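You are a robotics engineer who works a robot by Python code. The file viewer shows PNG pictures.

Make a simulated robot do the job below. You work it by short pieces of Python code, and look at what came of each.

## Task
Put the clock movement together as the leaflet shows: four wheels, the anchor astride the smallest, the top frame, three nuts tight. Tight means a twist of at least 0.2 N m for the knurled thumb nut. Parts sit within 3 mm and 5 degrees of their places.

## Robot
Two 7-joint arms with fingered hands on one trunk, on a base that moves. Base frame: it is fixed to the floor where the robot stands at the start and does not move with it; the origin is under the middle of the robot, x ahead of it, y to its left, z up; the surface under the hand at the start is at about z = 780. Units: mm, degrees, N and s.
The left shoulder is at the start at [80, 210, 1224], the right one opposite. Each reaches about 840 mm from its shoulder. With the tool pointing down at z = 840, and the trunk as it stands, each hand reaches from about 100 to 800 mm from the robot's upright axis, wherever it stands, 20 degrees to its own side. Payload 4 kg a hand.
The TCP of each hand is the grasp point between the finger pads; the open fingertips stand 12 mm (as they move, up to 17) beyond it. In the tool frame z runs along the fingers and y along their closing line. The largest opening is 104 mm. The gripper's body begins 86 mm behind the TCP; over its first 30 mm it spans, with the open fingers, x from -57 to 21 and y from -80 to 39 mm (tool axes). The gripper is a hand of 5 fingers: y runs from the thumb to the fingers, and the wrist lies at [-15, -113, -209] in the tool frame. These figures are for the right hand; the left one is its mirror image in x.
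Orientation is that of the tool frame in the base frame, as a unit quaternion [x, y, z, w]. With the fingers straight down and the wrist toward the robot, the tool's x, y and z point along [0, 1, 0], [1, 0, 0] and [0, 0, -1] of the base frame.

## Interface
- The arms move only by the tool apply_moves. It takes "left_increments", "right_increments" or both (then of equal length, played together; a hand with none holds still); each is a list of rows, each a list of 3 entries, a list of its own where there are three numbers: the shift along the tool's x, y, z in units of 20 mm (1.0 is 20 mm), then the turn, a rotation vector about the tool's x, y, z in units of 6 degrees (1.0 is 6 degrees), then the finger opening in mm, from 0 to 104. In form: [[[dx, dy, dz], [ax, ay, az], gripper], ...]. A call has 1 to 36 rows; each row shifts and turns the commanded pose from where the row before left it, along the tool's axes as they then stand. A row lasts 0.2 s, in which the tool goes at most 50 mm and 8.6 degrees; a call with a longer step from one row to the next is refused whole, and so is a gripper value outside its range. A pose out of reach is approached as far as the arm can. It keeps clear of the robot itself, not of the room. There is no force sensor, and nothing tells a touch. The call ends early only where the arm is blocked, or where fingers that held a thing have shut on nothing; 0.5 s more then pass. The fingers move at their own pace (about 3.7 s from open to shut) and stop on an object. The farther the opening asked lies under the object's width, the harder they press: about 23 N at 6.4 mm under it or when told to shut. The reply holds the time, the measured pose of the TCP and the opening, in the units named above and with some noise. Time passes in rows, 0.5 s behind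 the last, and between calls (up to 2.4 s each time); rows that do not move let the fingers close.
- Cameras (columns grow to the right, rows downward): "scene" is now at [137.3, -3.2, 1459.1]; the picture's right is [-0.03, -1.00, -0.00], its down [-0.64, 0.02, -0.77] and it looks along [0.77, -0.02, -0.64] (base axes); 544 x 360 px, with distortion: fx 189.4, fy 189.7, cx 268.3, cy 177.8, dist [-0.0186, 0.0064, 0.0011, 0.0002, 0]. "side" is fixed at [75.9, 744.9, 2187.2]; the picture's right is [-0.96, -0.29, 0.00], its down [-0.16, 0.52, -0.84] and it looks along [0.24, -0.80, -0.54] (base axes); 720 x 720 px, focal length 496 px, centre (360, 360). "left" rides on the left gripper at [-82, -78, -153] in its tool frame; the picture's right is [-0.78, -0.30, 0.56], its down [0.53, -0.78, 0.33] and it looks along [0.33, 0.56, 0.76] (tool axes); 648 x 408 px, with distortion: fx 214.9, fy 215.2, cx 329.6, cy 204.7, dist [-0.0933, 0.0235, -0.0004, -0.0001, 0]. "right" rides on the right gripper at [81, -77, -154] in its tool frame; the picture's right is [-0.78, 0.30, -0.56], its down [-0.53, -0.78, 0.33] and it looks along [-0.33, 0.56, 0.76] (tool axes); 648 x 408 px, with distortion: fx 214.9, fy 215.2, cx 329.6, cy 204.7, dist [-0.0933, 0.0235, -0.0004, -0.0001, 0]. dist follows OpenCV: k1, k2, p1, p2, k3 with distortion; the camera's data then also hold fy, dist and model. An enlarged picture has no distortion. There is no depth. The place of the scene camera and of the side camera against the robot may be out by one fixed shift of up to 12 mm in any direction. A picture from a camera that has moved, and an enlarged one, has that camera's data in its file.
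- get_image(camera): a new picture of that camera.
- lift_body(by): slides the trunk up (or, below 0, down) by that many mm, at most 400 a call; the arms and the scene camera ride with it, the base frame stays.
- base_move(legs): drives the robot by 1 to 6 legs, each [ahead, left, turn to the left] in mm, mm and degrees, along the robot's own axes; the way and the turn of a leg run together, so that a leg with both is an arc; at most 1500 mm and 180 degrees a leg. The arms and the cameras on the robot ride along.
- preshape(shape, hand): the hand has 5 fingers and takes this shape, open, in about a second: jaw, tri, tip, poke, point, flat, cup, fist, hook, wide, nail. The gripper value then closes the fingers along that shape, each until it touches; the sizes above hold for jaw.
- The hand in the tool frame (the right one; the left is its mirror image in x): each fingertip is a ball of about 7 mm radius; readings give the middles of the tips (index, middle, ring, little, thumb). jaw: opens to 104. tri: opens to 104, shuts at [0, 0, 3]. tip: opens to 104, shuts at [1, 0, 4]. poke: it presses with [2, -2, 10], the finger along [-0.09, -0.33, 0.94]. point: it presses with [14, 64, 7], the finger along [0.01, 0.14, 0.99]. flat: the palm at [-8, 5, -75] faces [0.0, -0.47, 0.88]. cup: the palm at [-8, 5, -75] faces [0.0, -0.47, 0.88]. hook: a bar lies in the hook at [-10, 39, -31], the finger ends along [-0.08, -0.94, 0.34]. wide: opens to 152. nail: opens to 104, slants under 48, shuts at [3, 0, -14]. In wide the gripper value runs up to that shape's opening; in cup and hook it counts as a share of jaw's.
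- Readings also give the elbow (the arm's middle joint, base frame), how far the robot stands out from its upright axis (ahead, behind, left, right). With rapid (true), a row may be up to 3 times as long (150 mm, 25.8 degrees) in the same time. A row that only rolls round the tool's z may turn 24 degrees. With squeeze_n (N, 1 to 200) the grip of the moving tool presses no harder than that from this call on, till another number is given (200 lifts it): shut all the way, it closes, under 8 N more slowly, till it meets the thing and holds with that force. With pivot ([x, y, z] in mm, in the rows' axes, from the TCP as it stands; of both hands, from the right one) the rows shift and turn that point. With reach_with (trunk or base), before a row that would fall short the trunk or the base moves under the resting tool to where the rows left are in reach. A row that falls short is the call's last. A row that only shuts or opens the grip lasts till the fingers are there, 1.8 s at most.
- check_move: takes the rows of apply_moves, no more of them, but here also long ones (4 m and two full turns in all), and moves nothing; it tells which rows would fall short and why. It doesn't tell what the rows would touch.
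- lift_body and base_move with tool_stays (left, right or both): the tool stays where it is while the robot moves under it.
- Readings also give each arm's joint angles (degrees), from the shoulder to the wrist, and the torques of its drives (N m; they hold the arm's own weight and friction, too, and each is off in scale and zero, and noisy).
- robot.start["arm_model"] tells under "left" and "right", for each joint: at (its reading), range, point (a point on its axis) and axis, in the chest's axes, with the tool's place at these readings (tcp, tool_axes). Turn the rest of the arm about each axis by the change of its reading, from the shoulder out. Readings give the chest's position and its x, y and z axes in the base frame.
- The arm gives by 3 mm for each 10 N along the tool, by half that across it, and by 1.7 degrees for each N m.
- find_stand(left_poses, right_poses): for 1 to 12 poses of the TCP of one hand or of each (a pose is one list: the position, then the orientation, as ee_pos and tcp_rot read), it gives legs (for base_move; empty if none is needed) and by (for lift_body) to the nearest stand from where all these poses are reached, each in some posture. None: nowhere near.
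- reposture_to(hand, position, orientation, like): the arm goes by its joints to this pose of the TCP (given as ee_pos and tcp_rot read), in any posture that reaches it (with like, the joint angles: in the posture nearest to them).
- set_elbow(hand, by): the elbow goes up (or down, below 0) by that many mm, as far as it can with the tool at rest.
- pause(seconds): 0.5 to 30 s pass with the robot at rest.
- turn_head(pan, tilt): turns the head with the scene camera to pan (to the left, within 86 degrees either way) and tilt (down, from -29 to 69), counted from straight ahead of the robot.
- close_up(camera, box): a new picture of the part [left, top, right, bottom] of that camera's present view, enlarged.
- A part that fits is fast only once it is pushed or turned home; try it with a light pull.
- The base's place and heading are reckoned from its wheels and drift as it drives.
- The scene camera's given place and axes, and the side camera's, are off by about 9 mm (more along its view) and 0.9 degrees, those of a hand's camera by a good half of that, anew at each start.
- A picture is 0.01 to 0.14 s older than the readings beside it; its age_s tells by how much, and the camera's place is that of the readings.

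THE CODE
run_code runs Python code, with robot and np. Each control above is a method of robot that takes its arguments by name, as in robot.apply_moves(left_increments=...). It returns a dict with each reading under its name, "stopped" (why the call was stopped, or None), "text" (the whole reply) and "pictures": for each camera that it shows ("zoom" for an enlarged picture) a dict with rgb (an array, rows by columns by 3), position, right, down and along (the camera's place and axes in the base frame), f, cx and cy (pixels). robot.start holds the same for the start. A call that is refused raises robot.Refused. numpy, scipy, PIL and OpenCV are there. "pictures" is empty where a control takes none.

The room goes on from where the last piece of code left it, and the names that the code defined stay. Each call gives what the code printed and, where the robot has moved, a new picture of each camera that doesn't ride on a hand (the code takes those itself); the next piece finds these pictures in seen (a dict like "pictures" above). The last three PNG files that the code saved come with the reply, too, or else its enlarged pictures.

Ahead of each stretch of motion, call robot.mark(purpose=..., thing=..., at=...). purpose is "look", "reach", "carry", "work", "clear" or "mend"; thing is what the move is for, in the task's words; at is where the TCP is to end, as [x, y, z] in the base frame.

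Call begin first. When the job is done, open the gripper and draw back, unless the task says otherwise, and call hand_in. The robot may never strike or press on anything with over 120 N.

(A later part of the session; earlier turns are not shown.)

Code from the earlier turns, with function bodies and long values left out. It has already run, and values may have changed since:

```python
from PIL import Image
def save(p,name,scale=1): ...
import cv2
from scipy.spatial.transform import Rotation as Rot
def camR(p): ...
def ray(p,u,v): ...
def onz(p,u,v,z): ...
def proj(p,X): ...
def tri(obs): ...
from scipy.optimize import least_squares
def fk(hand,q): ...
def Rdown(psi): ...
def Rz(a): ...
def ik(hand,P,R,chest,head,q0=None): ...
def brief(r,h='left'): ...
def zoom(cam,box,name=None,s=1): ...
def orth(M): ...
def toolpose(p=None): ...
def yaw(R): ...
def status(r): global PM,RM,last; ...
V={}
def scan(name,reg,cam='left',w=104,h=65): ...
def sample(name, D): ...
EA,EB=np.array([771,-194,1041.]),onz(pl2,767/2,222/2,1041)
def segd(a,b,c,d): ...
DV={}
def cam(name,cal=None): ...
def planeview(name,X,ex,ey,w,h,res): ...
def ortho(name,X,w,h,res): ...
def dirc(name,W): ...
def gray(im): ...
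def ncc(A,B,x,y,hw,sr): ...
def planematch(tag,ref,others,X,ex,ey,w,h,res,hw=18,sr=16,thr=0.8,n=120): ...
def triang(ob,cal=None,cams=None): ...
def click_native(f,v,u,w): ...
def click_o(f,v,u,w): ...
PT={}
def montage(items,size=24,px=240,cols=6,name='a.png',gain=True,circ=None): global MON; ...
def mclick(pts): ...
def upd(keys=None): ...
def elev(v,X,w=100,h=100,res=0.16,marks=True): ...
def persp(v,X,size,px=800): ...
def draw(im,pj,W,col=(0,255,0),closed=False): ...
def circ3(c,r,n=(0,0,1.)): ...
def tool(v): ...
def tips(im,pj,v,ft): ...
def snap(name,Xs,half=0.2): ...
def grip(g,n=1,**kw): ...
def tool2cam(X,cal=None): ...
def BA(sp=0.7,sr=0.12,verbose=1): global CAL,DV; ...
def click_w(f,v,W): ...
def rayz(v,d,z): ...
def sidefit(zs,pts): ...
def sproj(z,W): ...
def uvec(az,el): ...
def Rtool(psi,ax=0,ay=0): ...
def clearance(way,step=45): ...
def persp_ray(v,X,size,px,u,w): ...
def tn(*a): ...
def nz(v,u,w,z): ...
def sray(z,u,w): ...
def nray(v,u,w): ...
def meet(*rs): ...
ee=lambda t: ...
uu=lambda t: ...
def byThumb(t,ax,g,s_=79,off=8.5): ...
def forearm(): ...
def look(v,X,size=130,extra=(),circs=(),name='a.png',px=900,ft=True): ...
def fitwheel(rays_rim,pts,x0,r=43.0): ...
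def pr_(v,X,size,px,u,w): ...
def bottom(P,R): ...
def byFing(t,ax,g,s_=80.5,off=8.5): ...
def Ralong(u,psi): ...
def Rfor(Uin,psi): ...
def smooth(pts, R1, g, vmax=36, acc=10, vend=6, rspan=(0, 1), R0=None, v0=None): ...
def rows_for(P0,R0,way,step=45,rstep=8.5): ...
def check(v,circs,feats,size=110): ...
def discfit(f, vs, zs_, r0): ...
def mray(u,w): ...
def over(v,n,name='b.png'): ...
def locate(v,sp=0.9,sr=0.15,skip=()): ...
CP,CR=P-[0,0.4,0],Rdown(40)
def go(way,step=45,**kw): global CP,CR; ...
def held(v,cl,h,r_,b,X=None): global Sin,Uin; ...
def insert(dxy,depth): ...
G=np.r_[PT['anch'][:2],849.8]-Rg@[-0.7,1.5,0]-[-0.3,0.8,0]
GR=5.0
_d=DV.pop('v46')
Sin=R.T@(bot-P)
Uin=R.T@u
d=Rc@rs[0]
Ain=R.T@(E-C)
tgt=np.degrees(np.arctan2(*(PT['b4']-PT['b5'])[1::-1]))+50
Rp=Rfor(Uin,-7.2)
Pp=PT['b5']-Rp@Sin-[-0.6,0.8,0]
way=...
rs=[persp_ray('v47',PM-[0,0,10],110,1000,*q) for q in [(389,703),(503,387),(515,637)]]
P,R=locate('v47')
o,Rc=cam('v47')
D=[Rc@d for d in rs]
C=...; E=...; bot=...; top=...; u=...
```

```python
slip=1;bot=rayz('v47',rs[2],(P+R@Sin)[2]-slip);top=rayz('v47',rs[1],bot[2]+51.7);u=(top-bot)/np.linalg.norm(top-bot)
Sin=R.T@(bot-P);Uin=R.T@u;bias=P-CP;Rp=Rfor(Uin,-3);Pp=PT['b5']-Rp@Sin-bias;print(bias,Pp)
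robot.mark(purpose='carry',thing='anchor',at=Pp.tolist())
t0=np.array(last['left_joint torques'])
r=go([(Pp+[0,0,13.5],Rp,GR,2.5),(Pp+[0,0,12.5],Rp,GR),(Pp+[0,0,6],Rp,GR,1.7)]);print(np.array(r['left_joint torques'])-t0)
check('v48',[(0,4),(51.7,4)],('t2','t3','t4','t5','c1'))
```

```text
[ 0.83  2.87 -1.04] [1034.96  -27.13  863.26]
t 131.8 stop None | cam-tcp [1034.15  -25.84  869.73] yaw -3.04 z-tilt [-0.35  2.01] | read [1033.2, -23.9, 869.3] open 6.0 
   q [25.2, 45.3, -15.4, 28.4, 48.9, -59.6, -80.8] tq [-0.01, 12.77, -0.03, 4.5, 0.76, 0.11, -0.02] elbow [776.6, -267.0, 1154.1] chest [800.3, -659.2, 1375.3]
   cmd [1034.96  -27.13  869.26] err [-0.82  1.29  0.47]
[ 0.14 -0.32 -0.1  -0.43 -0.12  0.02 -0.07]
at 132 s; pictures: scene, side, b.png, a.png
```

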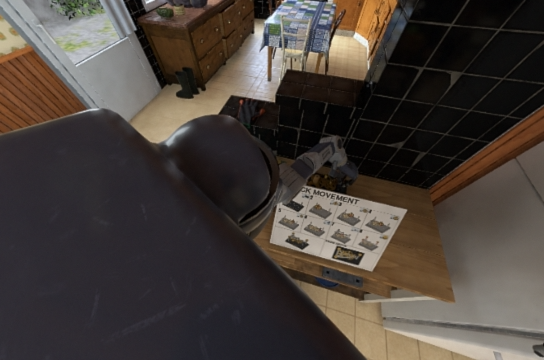

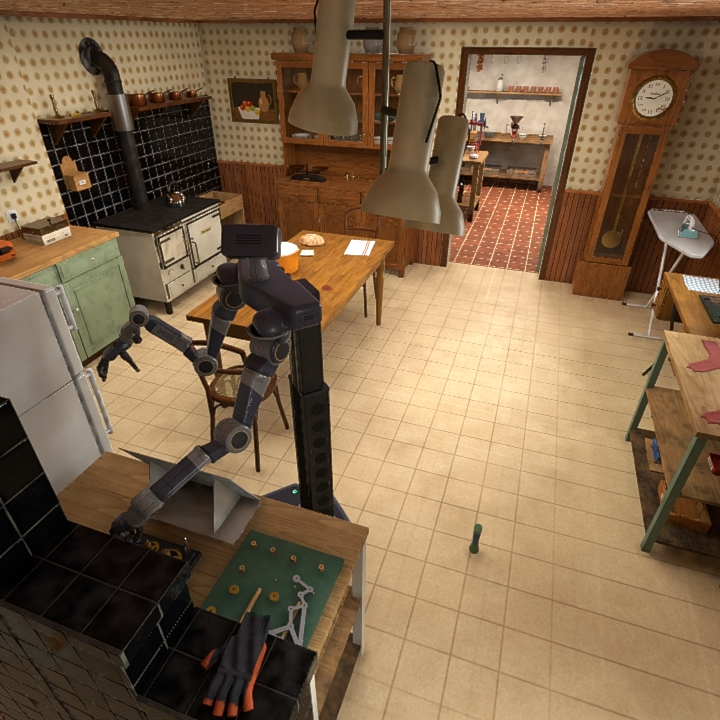

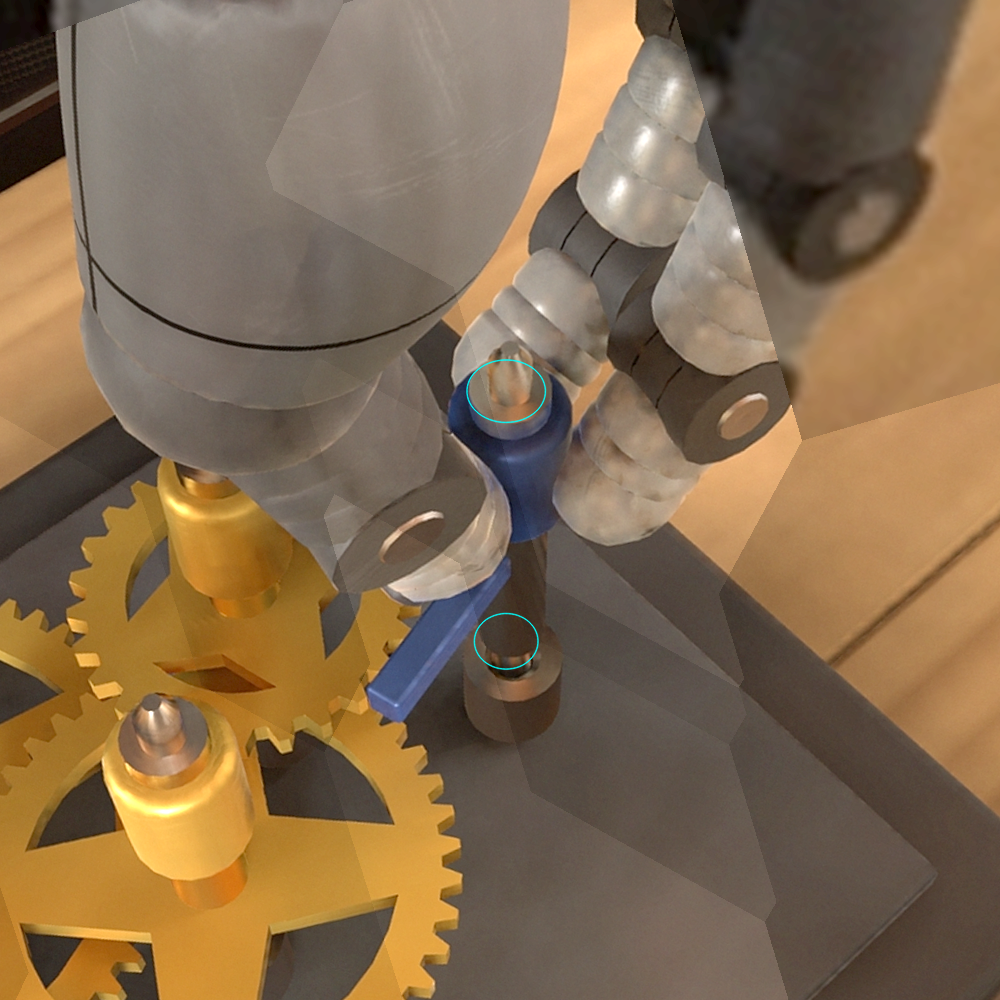

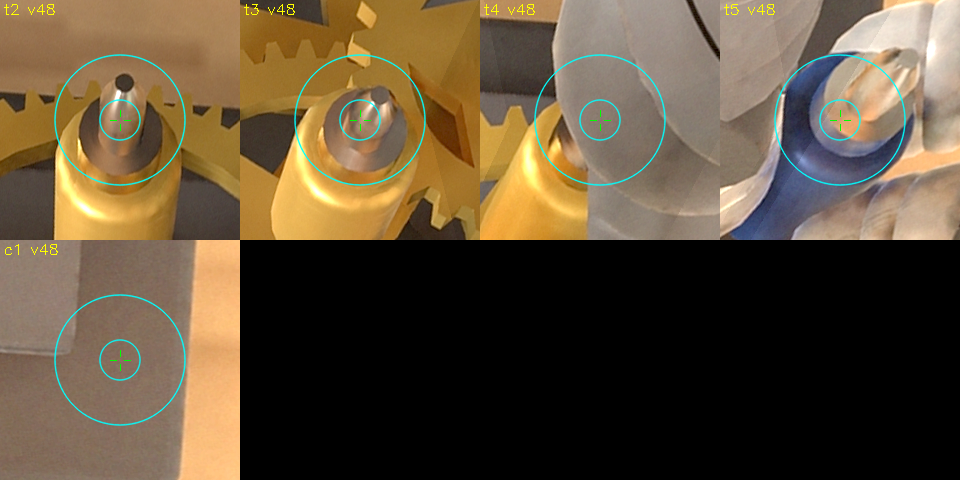

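```python
r=go([(CP+[1.4,0.7,-0.5],CR,GR),(CP+[1.4,0.7,-6.3],CR,GR,2)]);print(np.array(r['left_joint torques'])-t0)
check('v49',[(0,4),(51.7,4)],('t2','t3','t4','t5','c1'))
uv=proj(seen['scene'],PT['b5']+[0,0,25]);zs2=zoom('scene',[uv[0]-22,uv[1]-15,uv[0]+22,uv[1]+15],'c.png',2)
```

```text
t 133.1 stop None | cam-tcp [1036.66  -25.55  863.17] yaw -3.08 z-tilt [-0.36  1.91] | read [1035.4, -22.8, 862.9] open 6.4 
   q [24.5, 46.1, -14.9, 25.6, 49.6, -58.3, -82.2] tq [0.07, 12.8, -0.04, 4.91, 0.72, 0.15, 0.01] elbow [782.2, -266.9, 1153.3] chest [800.3, -659.2, 1375.3]
   cmd [1036.36  -26.43  862.96] err [0.3  0.88 0.21]
[ 0.22 -0.29 -0.11 -0.02 -0.16  0.06 -0.04]
at 133 s; pictures: scene, side, b.png, a.png, c.png
```

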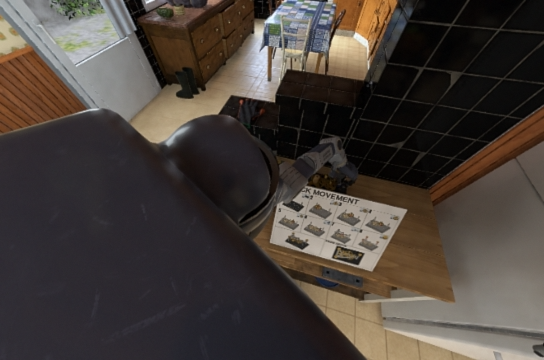

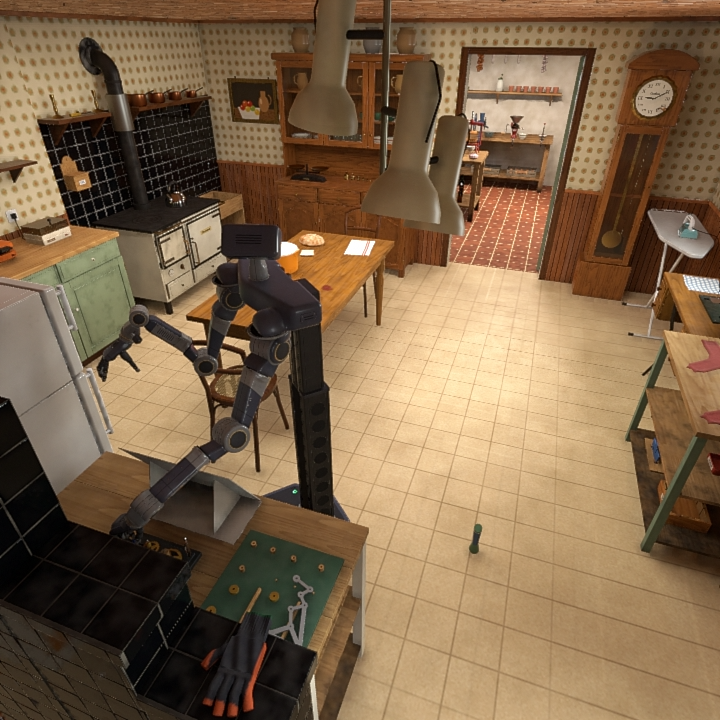

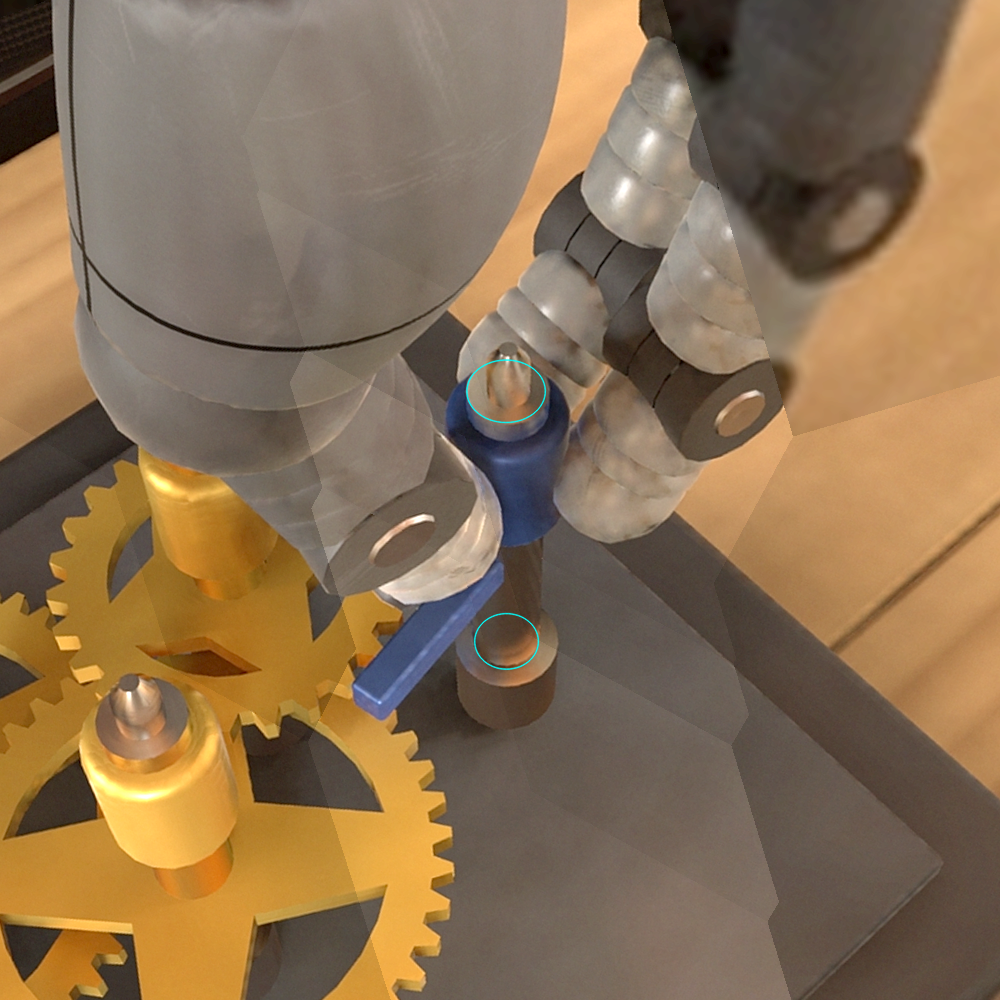

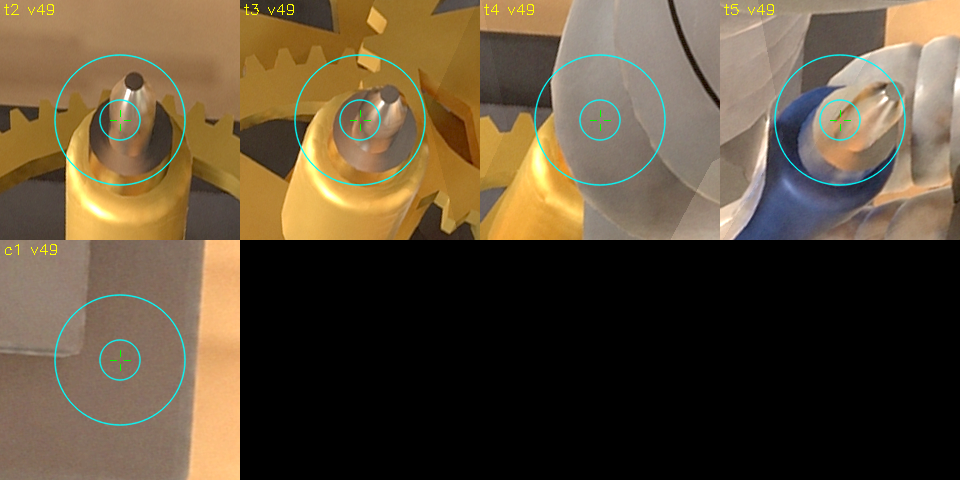

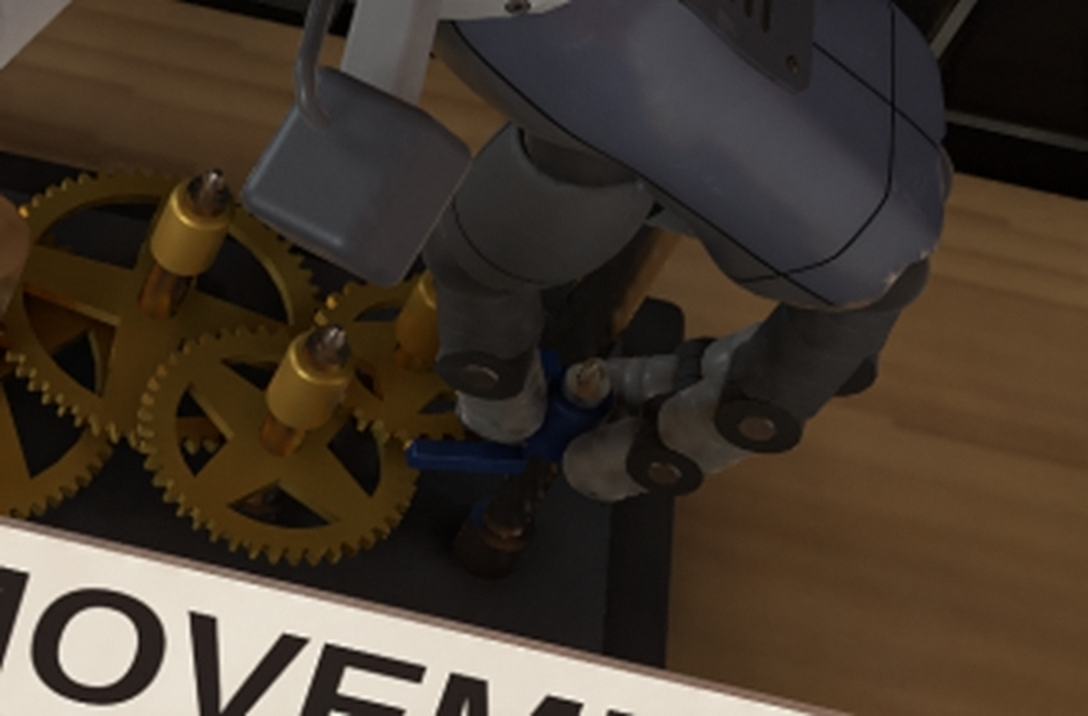

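```python
mclick([(130,130),(374,130)]);d=persp_ray('v49',PM-[0,0,10],110,1000,370,692);t5=mray(851,128)
P,R=locate('v49');top=rayz('v49',t5,PT['t5'][2]);C=PT['b5']+(top-PT['b5'])*24.5/51.7;E=rayz('v49',d,C[2]);a=np.degrees(np.arctan2(*(E-C)[1::-1]))%360;print(top-PT['t5'],np.linalg.norm(E-C),a,tgt)
pre=[]
if abs(a-tgt)>1.5: pre=[(CP,Rz(tgt-a)@CR,GR),(CP-[0,0,0.3],Rz(tgt-a)@CR,GR)]
Rr=pre[0][1] if pre else CR
robot.mark(purpose='clear',thing='anchor',at=[1020,-5,925])
r=go(pre+[(pre[-1][0] if pre else CP,Rr,17)]+smooth([CP,CP+[0,0,32],(1020,-5,925)],Rdown(5),17,vmax=30,acc=10,vend=6,R0=Rr,rspan=(0.5,1)))
over('v50',5)
im=np.ascontiguousarray(ortho('v50',PT['b5']+[0,0,24.5],80,80,0.1));im=(255*(im/255.)**0.6).astype(np.uint8)
for a in (tgt,tgt-100): cv2.line(im,(400,400),(int(400+300*np.cos(np.radians(a))),int(400-300*np.sin(np.radians(a)))),(255,255,0),1,cv2.LINE_AA)
Image.fromarray(im).save('c.png')
```

```text
locate v49 [ 0.08  0.1  -0.09] [-1.02  1.18 -0.68] {'t2': 1.1, 't3': 1.2}
[-0.43  0.08  0.  ] 25.02184908204671 188.07394661169425 190.78092958140564
t 135.8 stop None | cam-tcp [1019.56   -2.81  924.98] yaw 5.04 z-tilt [-0.04 -0.31] | read [1019.5, -2.3, 925.5] open 18.6 
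   q [29.9, 45.3, -17.7, 39.5, 46.4, -65.9, -66.6] tq [0.23, 12.54, 0.09, 4.85, 0.69, 0.24, 0.03] elbow [762.6, -264.8, 1150.3] chest [799.6, -659.4, 1375.6]
   cmd [1020.   -5.  925.] err [-0.44  2.19 -0.02]
at 136 s; pictures: scene, side, a.png, b.png, c.png
```

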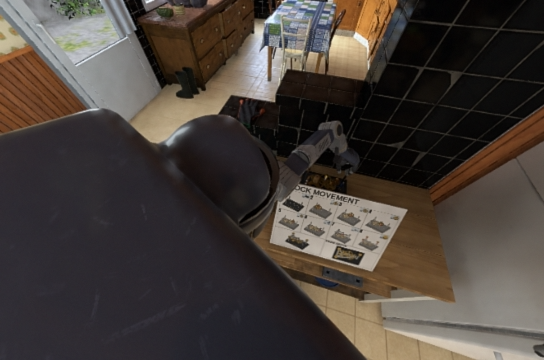

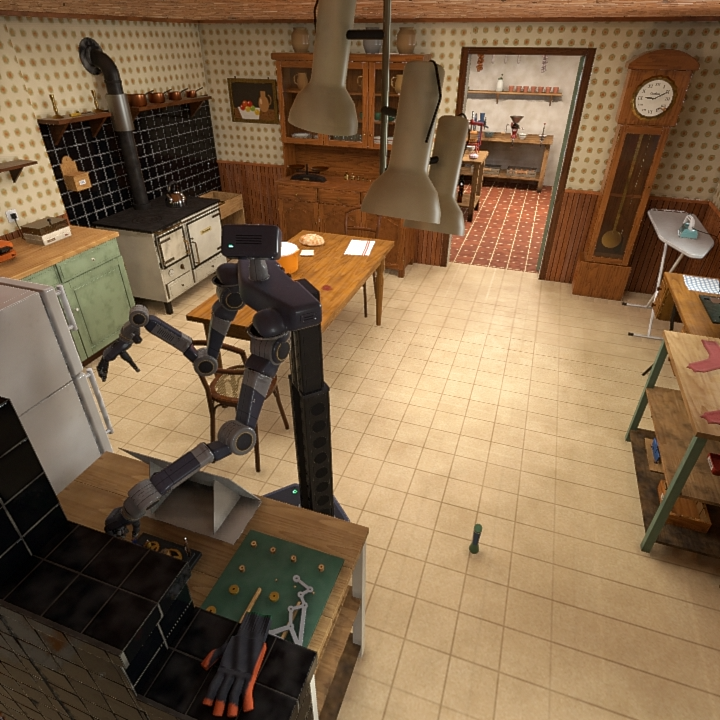

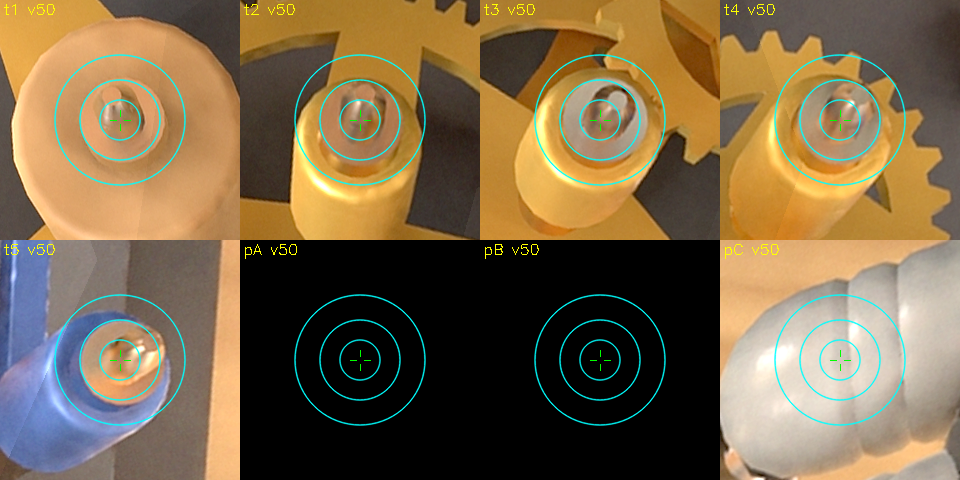

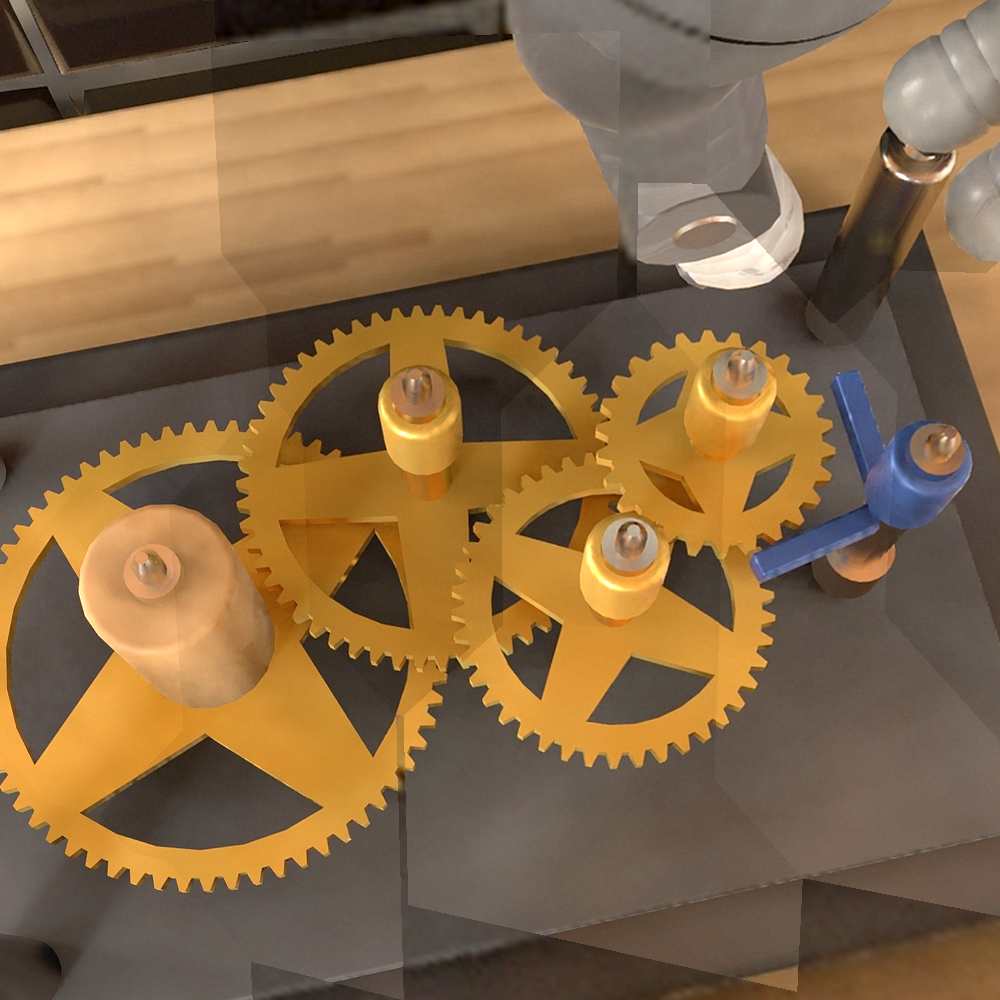

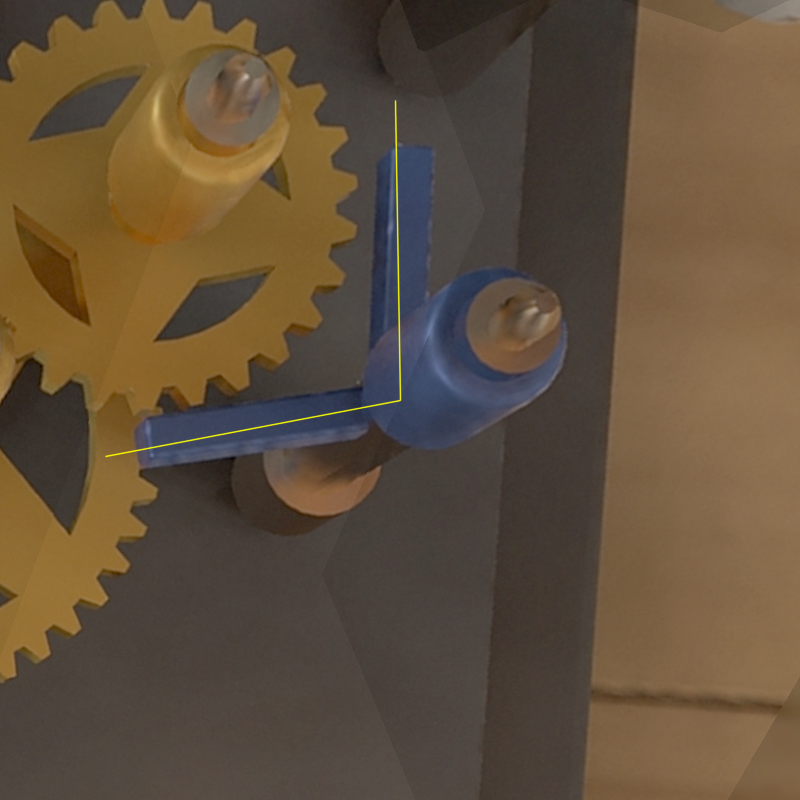

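```python
z=zoom('side',[180,520,355,660],'a.png')
im,pj=persp('v2',[490,25,812],260,1000);Image.fromarray(im).save('b.png')
im,pj=persp('v3',[490,25,812],260,1000);Image.fromarray(im).save('c.png')
print(cam('v2')[0],cam('v3')[0],[ (v,cam(v)[0].round()) for v in V])
```

```text
[ 496.32 -227.7  1109.48] [ 481.67 -218.46 1006.02] [('v0', array([ 967., -379., 1292.])), ('v1', array([ 725., -274., 1258.])), ('s1', array([ 796., -559., 1573.])), ('v2', array([ 496., -228., 1109.])), ('v3', array([ 482., -218., 1006.])), ('v4', array([ 483., -219., 1006.])), ('v5', array([ 631., -113., 1118.])), ('v6', array([ 833.,  -93., 1114.])), ('v7', array([ 789.,   44., 1088.])), ('v8', array([ 777.,   61., 1019.])), ('v9', array([ 770.,   68., 1033.])), ('v10', array([ 770.,   67., 1032.])), ('v11', array([ 701.,  114., 1043.])), ('v12', array([ 689.,  121., 1008.])), ('v13', array([ 711.,   72., 1043.])), ('v14', array([760., -62., 958.])), ('v15', array([761., -61., 958.])), ('v16', array([ 645.,  -57., 1005.])), ('v17', array([ 832.,  -79., 1027.])), ('v18', array([ 831.,  -80., 1013.])), ('v19', array([ 831.,  -87., 1086.])), ('v20', array([ 627., -148., 1008.])), ('v21', array([ 628., -148., 1008.])), ('v22', array([ 895.,  -64., 1038.])), ('v23', array([ 892.,  -68., 1024.])), ('v24', array([ 893.,  -67., 1028.])), ('v25', array([ 885.,  -77., 1021.])), ('v26', array([ 886.,  -73., 1016.])), ('v27', array([ 886.,  -77., 1008.])), ('v28', array([ 879.,  -83., 1082.])), ('v29', array([ 446., -233., 1008.])), ('v30', array([ 444., -236., 1008.])), ('v31', array([ 438., -243., 1008.])), ('v32', array([ 435., -245., 1008.])), ('v33', array([ 447., -234., 1045.])), ('v34', array([ 446., -235., 1009.])), ('v35', array([ 907., -103., 1031.])), ('v36', array([ 909., -104., 1020.])), ('v37',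 array([ 892.,  -98., 1081.])), ('v38', array([ 629., -236., 1007.])), ('v39', array([ 629., -236., 1007.])), ('v40', array([ 941.,  -80., 1036.])), ('v41', array([ 942.,  -81., 1023.])), ('v42', array([ 910.,  -80., 1081.])), ('v43', array([ 517., -141., 1007.])), ('v44', array([ 518., -140., 1007.])), ('v45', array([ 517., -139., 1006.])), ('v46', array([ 517., -139., 1006.])), ('v47', array([ 943.,  -93., 1027.])), ('v48', array([ 955., -103., 1025.])), ('v49', array([ 957., -101., 1018.])), ('v50', array([ 951.,  -84., 1083.]))]
at 136 s; pictures: a.png, b.png, c.png
```

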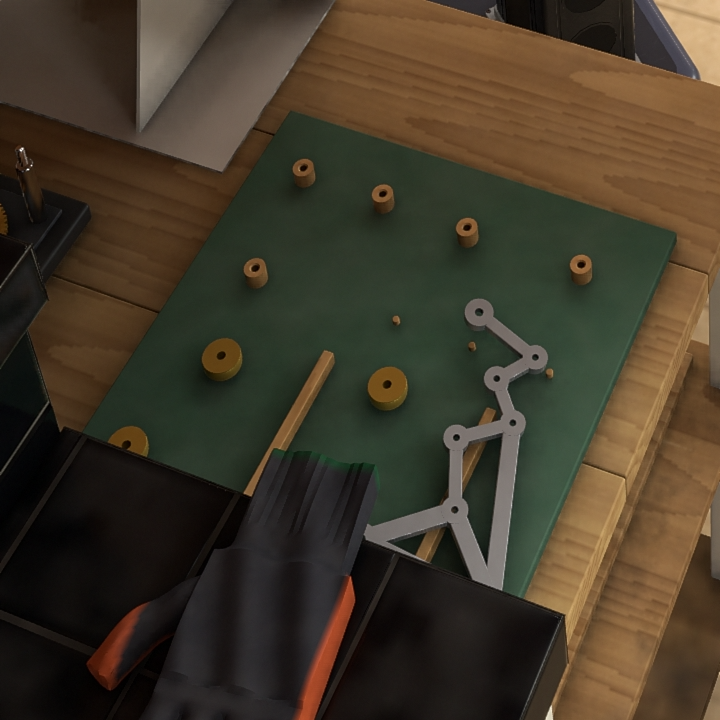

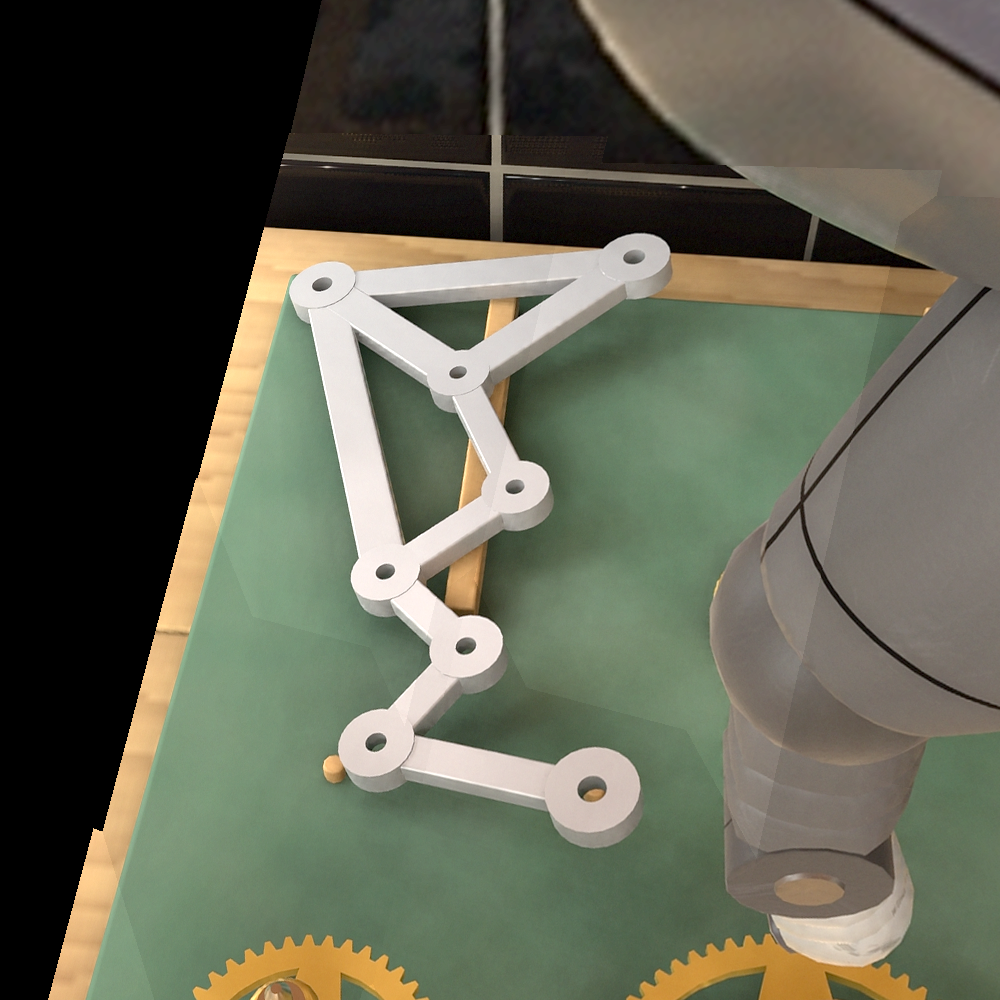

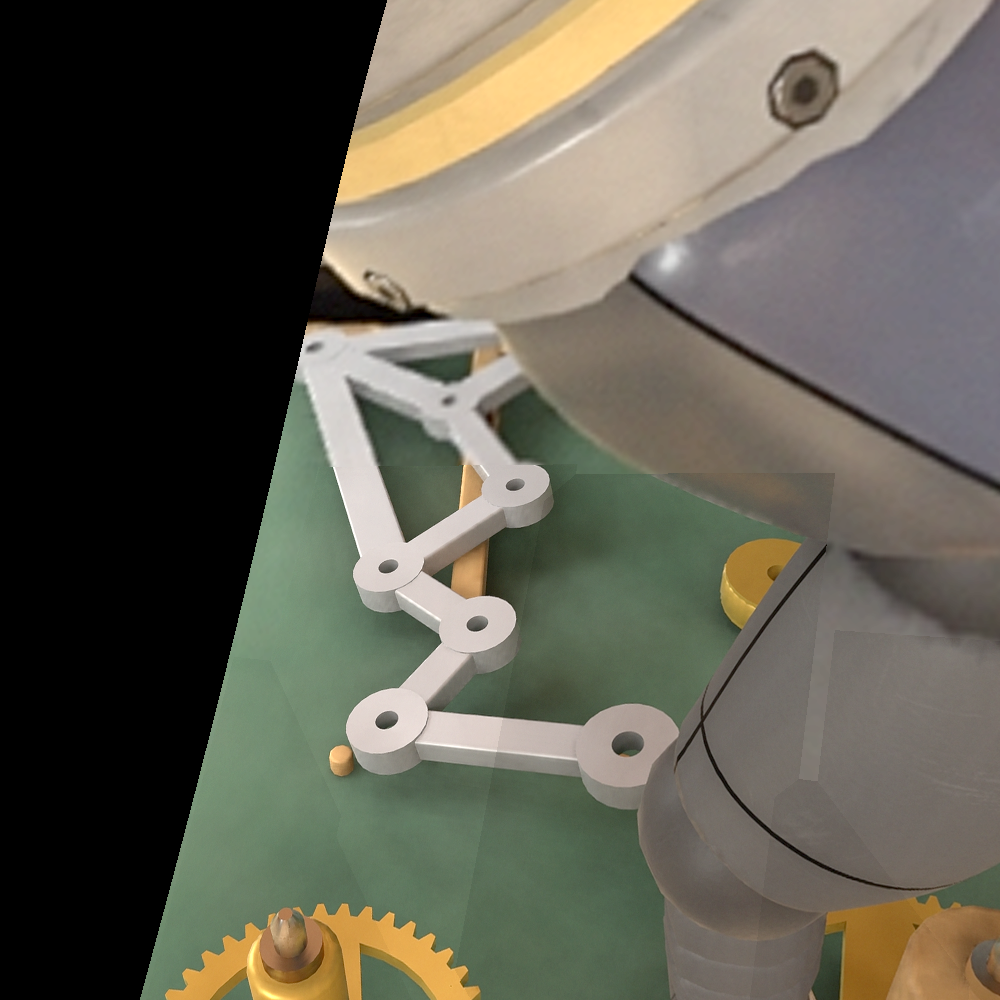

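```python
HN=['pA','pB','b1','b2','b3','b4','b5','pC']
c2=dict(zip(HN,[(319,284),(635,256),(457,372),(514,486),(385,572),(466,645),(375,742),(592,789)]))
c3=dict(pA=(316,347),b1=(448,400),b2=(515,485),b3=(388,566),b4=(477,623),b5=(386,720),pC=(627,743))
cs=dict(pC=(479,311),b5=(535,357),b4=(497,378),b3=(513,422),b2=(456,437),b1=(455,510))
FO=np.array([*PT['b2'][:2],0])
FM={k:np.array([*PT[k][:2],0])-FO for k in HN}   # frame model: top face z=0, origin b2 hole
rays=[(k,*pr_('v2',[490,25,812],260,1000,*c2[k]),1) for k in c2]+[(k,*pr_('v3',[490,25,812],260,1000,*c3[k]),0.3 if k in('pA','b1') else 1) for k in c3]+[(k,*sray(z,cs[k][0]+.5,cs[k][1]+.5),0.15) for k in cs]
def fitframe(rays,x0):
    def f(x):
        R=Rot.from_rotvec(x[:3]).as_matrix();return np.concatenate([w*np.cross(d,R@FM[k]+x[3:]-o) for k,o,d,w in rays])
    s=least_squares(f,x0);R=Rot.from_rotvec(s.x[:3]).as_matrix()
    print('res',[(r[0],round(float(e/r[3]),2)) for r,e in zip(rays,np.linalg.norm(f(s.x).reshape(-1,3),axis=1))])
    print('origin',s.x[3:],'normal',R[:,2],'tilt',np.degrees(np.arccos(R[2,2])),'yaw',np.degrees(np.arctan2(R[1,0],R[0,0])))
    return s.x[3:],R
FP,FR=fitframe(rays,[0,0,-1.5,496,25,815])
for k in HN: print(k,FM[k],FP+FR@FM[k])
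for k in c3: print(k,meet(*[(r[1],r[2]) for r in rays if r[0]==k]))
fitframe(rays[:8],[0,0,-1.5,496,25,815])
im=planeview('v2',FP+FR@[0,-15,0],FR[:,0],-FR[:,1],220,130,0.16);im=np.ascontiguousarray(im)
pj=lambda W:np.stack([(W[...,0]+110)/0.16-.5,(65-(W[...,1]+15))/0.16-.5],-1)
for k in HN:
    for r in (2.5,9): draw(im,pj,circ3(FM[k],r+(1 if k[0]=='p' else 0)),(255,0,0))
Image.fromarray(im).save('a.png')
im,pj=persp('v3',[485,-30,812],100,1000)
for k in HN:
    for zz in (0,-8,-10): draw(im,pj,FP+circ3(FM[k]+[0,0,zz],9+(1 if k[0]=='p' else 0))@FR.T,(255,0,0))
Image.fromarray(im).save('b.png')
```

```text
res [('pA', 0.44), ('pB', 0.51), ('b1', 0.15), ('b2', 0.34), ('b3', 0.24), ('b4', 0.21), ('b5', 0.25), ('pC', 0.16), ('pA', 0.66), ('b1', 0.28), ('b2', 0.11), ('b3', 0.21), ('b4', 0.13), ('b5', 0.12), ('pC', 0.11), ('pC', 0.77), ('b5', 1.12), ('b4', 0.96), ('b3', 0.83), ('b2', 1.29), ('b1', 1.51)]
origin [494.03  26.25 815.83] normal [-0.19  0.01  0.98] tilt 11.209371964062656 yaw -90.05606026408773
pA [-91.51 -62.29   0.  ] [433.01 117.7  802.87]
pB [-84.72  33.42   0.  ] [526.9  111.   821.52]
b1 [-45.54 -17.48   0.  ] [476.92  71.77 812.01]
b2 [0. 0. 0.] [494.03  26.25 815.83]
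b3 [ 23.64 -33.05   0.  ] [461.59   2.59 809.64]
b4 [ 49.05 -11.     0.  ] [483.19 -22.8  814.16]
b5 [ 73.69 -31.11   0.  ] [463.44 -47.46 810.49]
pC [90.14 18.64  0.  ] [512.23 -63.87 820.31]
pA (array([433.24, 117.04, 803.37]), array([0.55, 0.55]))
b1 (array([476.78,  72.91, 811.03]), array([0.26, 0.27, 0.1 ]))
b2 (array([494.07,  27.2 , 815.01]), array([0.37, 0.05, 0.35]))
b3 (array([461.75,   3.1 , 809.02]), array([0.24, 0.17, 0.13]))
b4 (array([483.24, -22.07, 813.56]), array([0.09, 0.04, 0.06]))
b5 (array([463.42, -46.84, 809.65]), array([0.36, 0.15, 0.49]))
pC (array([512.53, -63.69, 820.13]), array([0.28, 0.26, 0.45]))
res [('pA', 0.23), ('pB', 0.28), ('b1', 0.19), ('b2', 0.36), ('b3', 0.38), ('b4', 0.22), ('b5', 0.06), ('pC', 0.1)]
origin [494.09  24.64 817.82] normal [-0.19  0.02  0.98] tilt 11.230134035844129 yaw -90.0697449604622
at 136 s; pictures: a.png, b.png
```

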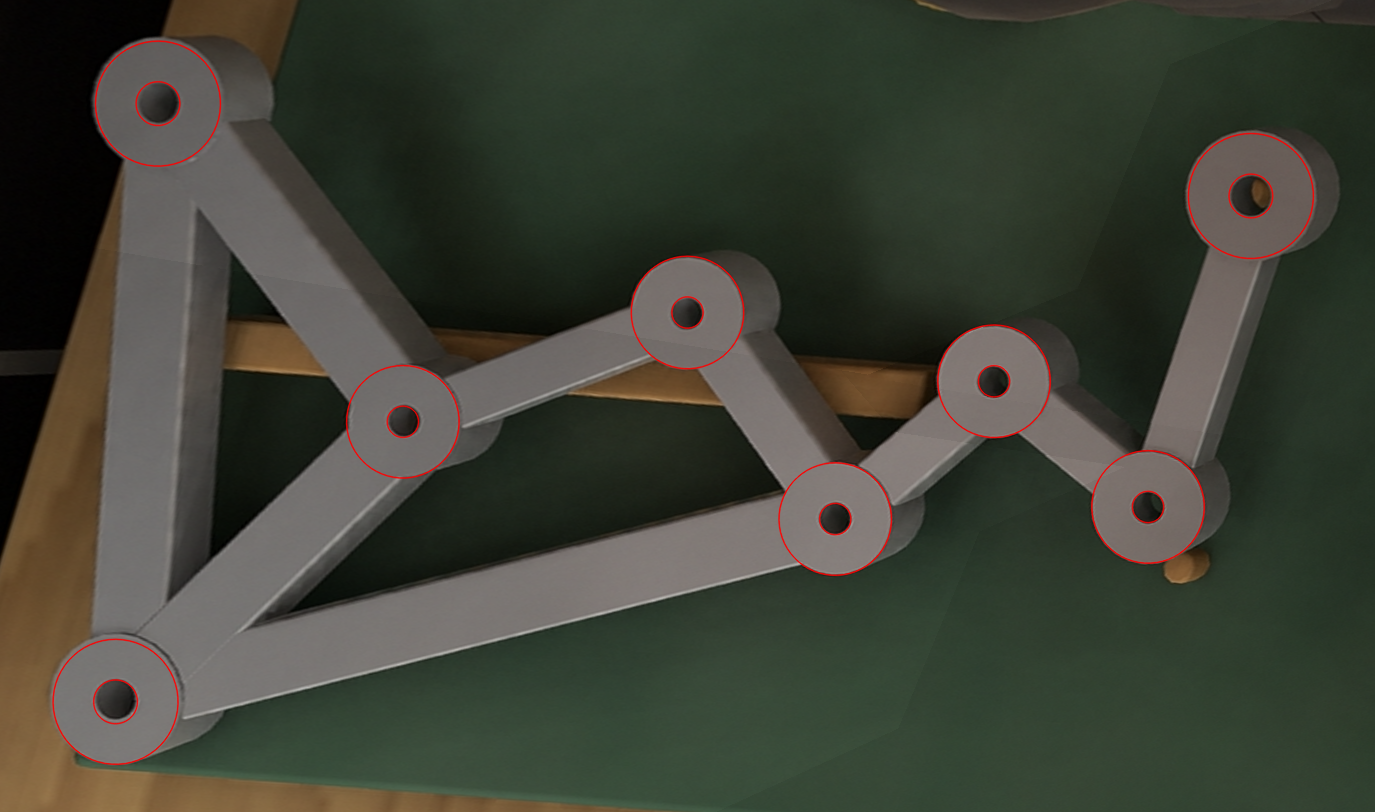

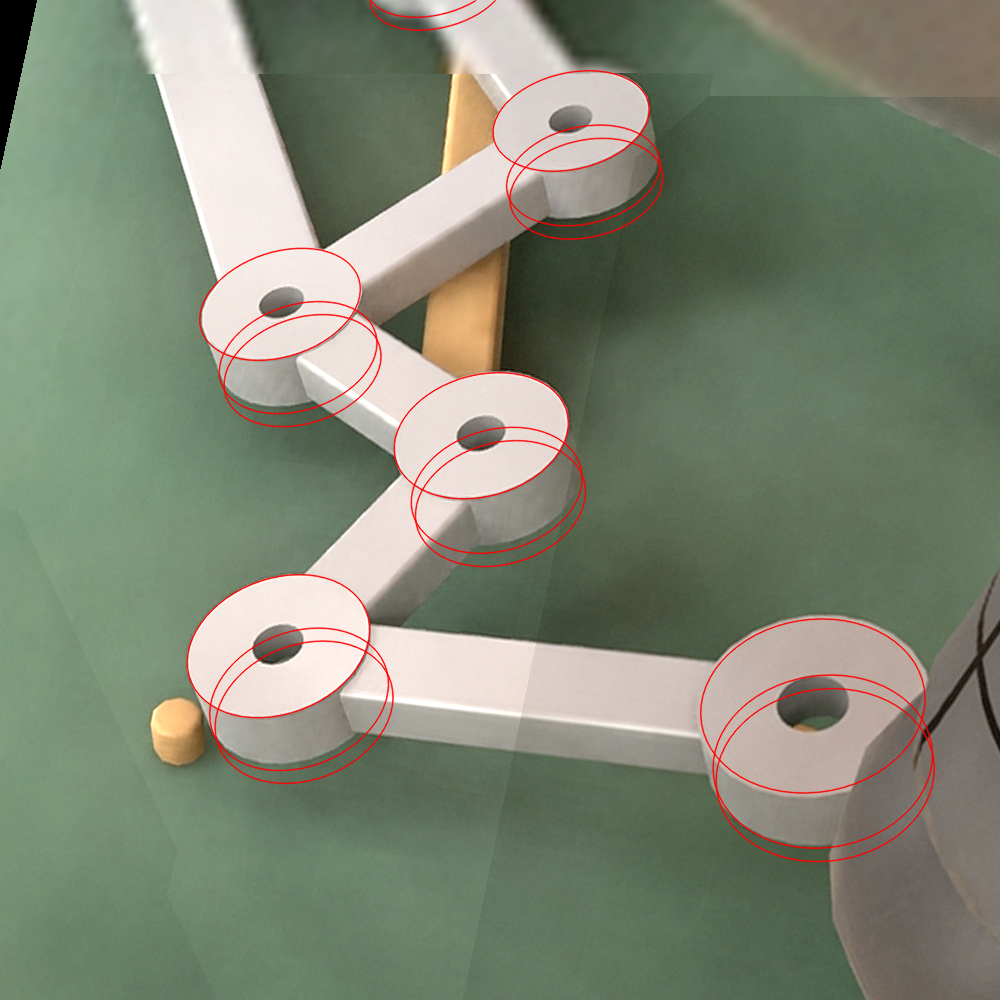

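```python
p=robot.get_image(camera='side')['pictures']['side'];save(p,'a.png',1.5)
p=robot.get_image(camera='scene')['pictures']['scene'];save(p,'b.png',2)
print({k:v for k,v in last.items() if k not in('text','pictures')})
print(robot.start['arm_model']['left'])
```

```text
{'stopped': None, 'clock': 135.8, 'left_ee_pos': [1019.5, -2.3, 925.5], 'left_tcp_rot': [0.675, 0.738, -0.003, 0.001], 'left_opening': 18.6, 'left_shape': 'tri', 'left_fingertips': [[-8.8, 15.0, 3.8], [8.2, 15.6, 4.5], [24.6, -6.5, -55.8], [37.5, -8.1, -62.7], [-0.2, -16.3, 2.8]], 'left_joint angles': [29.9, 45.3, -17.7, 39.5, 46.4, -65.9, -66.6], 'left_joint torques': [0.23, 12.54, 0.09, 4.85, 0.69, 0.24, 0.03], 'left_elbow': [762.6, -264.8, 1150.3], 'right_ee_pos': [1350.4, -479.7, 1130.6], 'right_tcp_rot': [0.393, 0.919, -0.001, -0.001], 'right_opening': 103.5, 'right_shape': 'jaw', 'right_fingertips': [[6.2, 58.0, 3.0], [-10.1, 59.1, 4.4], [-28.6, 59.4, -0.4], [-43.7, 56.6, -18.9], [0.6, -59.3, 1.7]], 'right_joint angles': [5.1, 32.1, 5.7, 104.4, 3.6, -99.8, -9.1], 'right_joint torques': [0.16, 9.99, 0.59, 5.93, 0.11, 0.87, -0.04], 'right_elbow': [1112.7, -668.2, 1110.7], "left joints allow a turn about the tool's z of": [20.0, -140.0], 'trunk travel left (down, up)': [-750.0, 90.0], 'robot x, y, heading': [797.3, -664.5, 43.7], 'stands out': [675.0, 270.0, 466.0, 313.0], 'chest position': [799.6, -659.4, 1375.6], 'chest axes': [[0.7224, 0.6914, -0.0029], [-0.6914, 0.7224, -0.0006], [0.0017, 0.0024, 1.0]], 'head pan, tilt': [58.1, 56.1]}
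{'at': [-5.44, 18.05, -3.4, 133.11, -4.8, -114.34, 5.59], 'range': [[-107.0, 107.0], [-66.0, 124.0], [-147.0, 147.0], [2.0, 147.0], [-164.0, 164.0], [-115.0, 115.0], [-172.0, 172.0]], 'point': [[77.1, 210.2, 70.2], [77.3, 210.2, 0.2], [105.2, 207.6, -85.3], [151.7, 204.4, -291.0], [179.7, 198.3, -197.3], [276.2, 180.3, -18.4], [318.5, 180.2, -74.2]], 'axis': [[-0.0022, 0.0002, 1.0], [-0.0948, -0.9955, 0.0], [-0.3106, 0.0295, 0.9501], [-0.1507, -0.9884, -0.0185], [-0.473, 0.0886, -0.8766], [-0.0776, -0.9953, -0.0587], [-0.6046, 0.0002, 0.7965]], 'slides': [False, False, False, False, False, False, False], 'tcp': [390.4, 165.2, -227.2], 'tool_axes': [[0.0, 1.0, -0.0002], [1.0, 0.0, 0.0036], [0.0036, -0.0002, -1.0]]}
at 136 s; pictures: a.png, b.png
```

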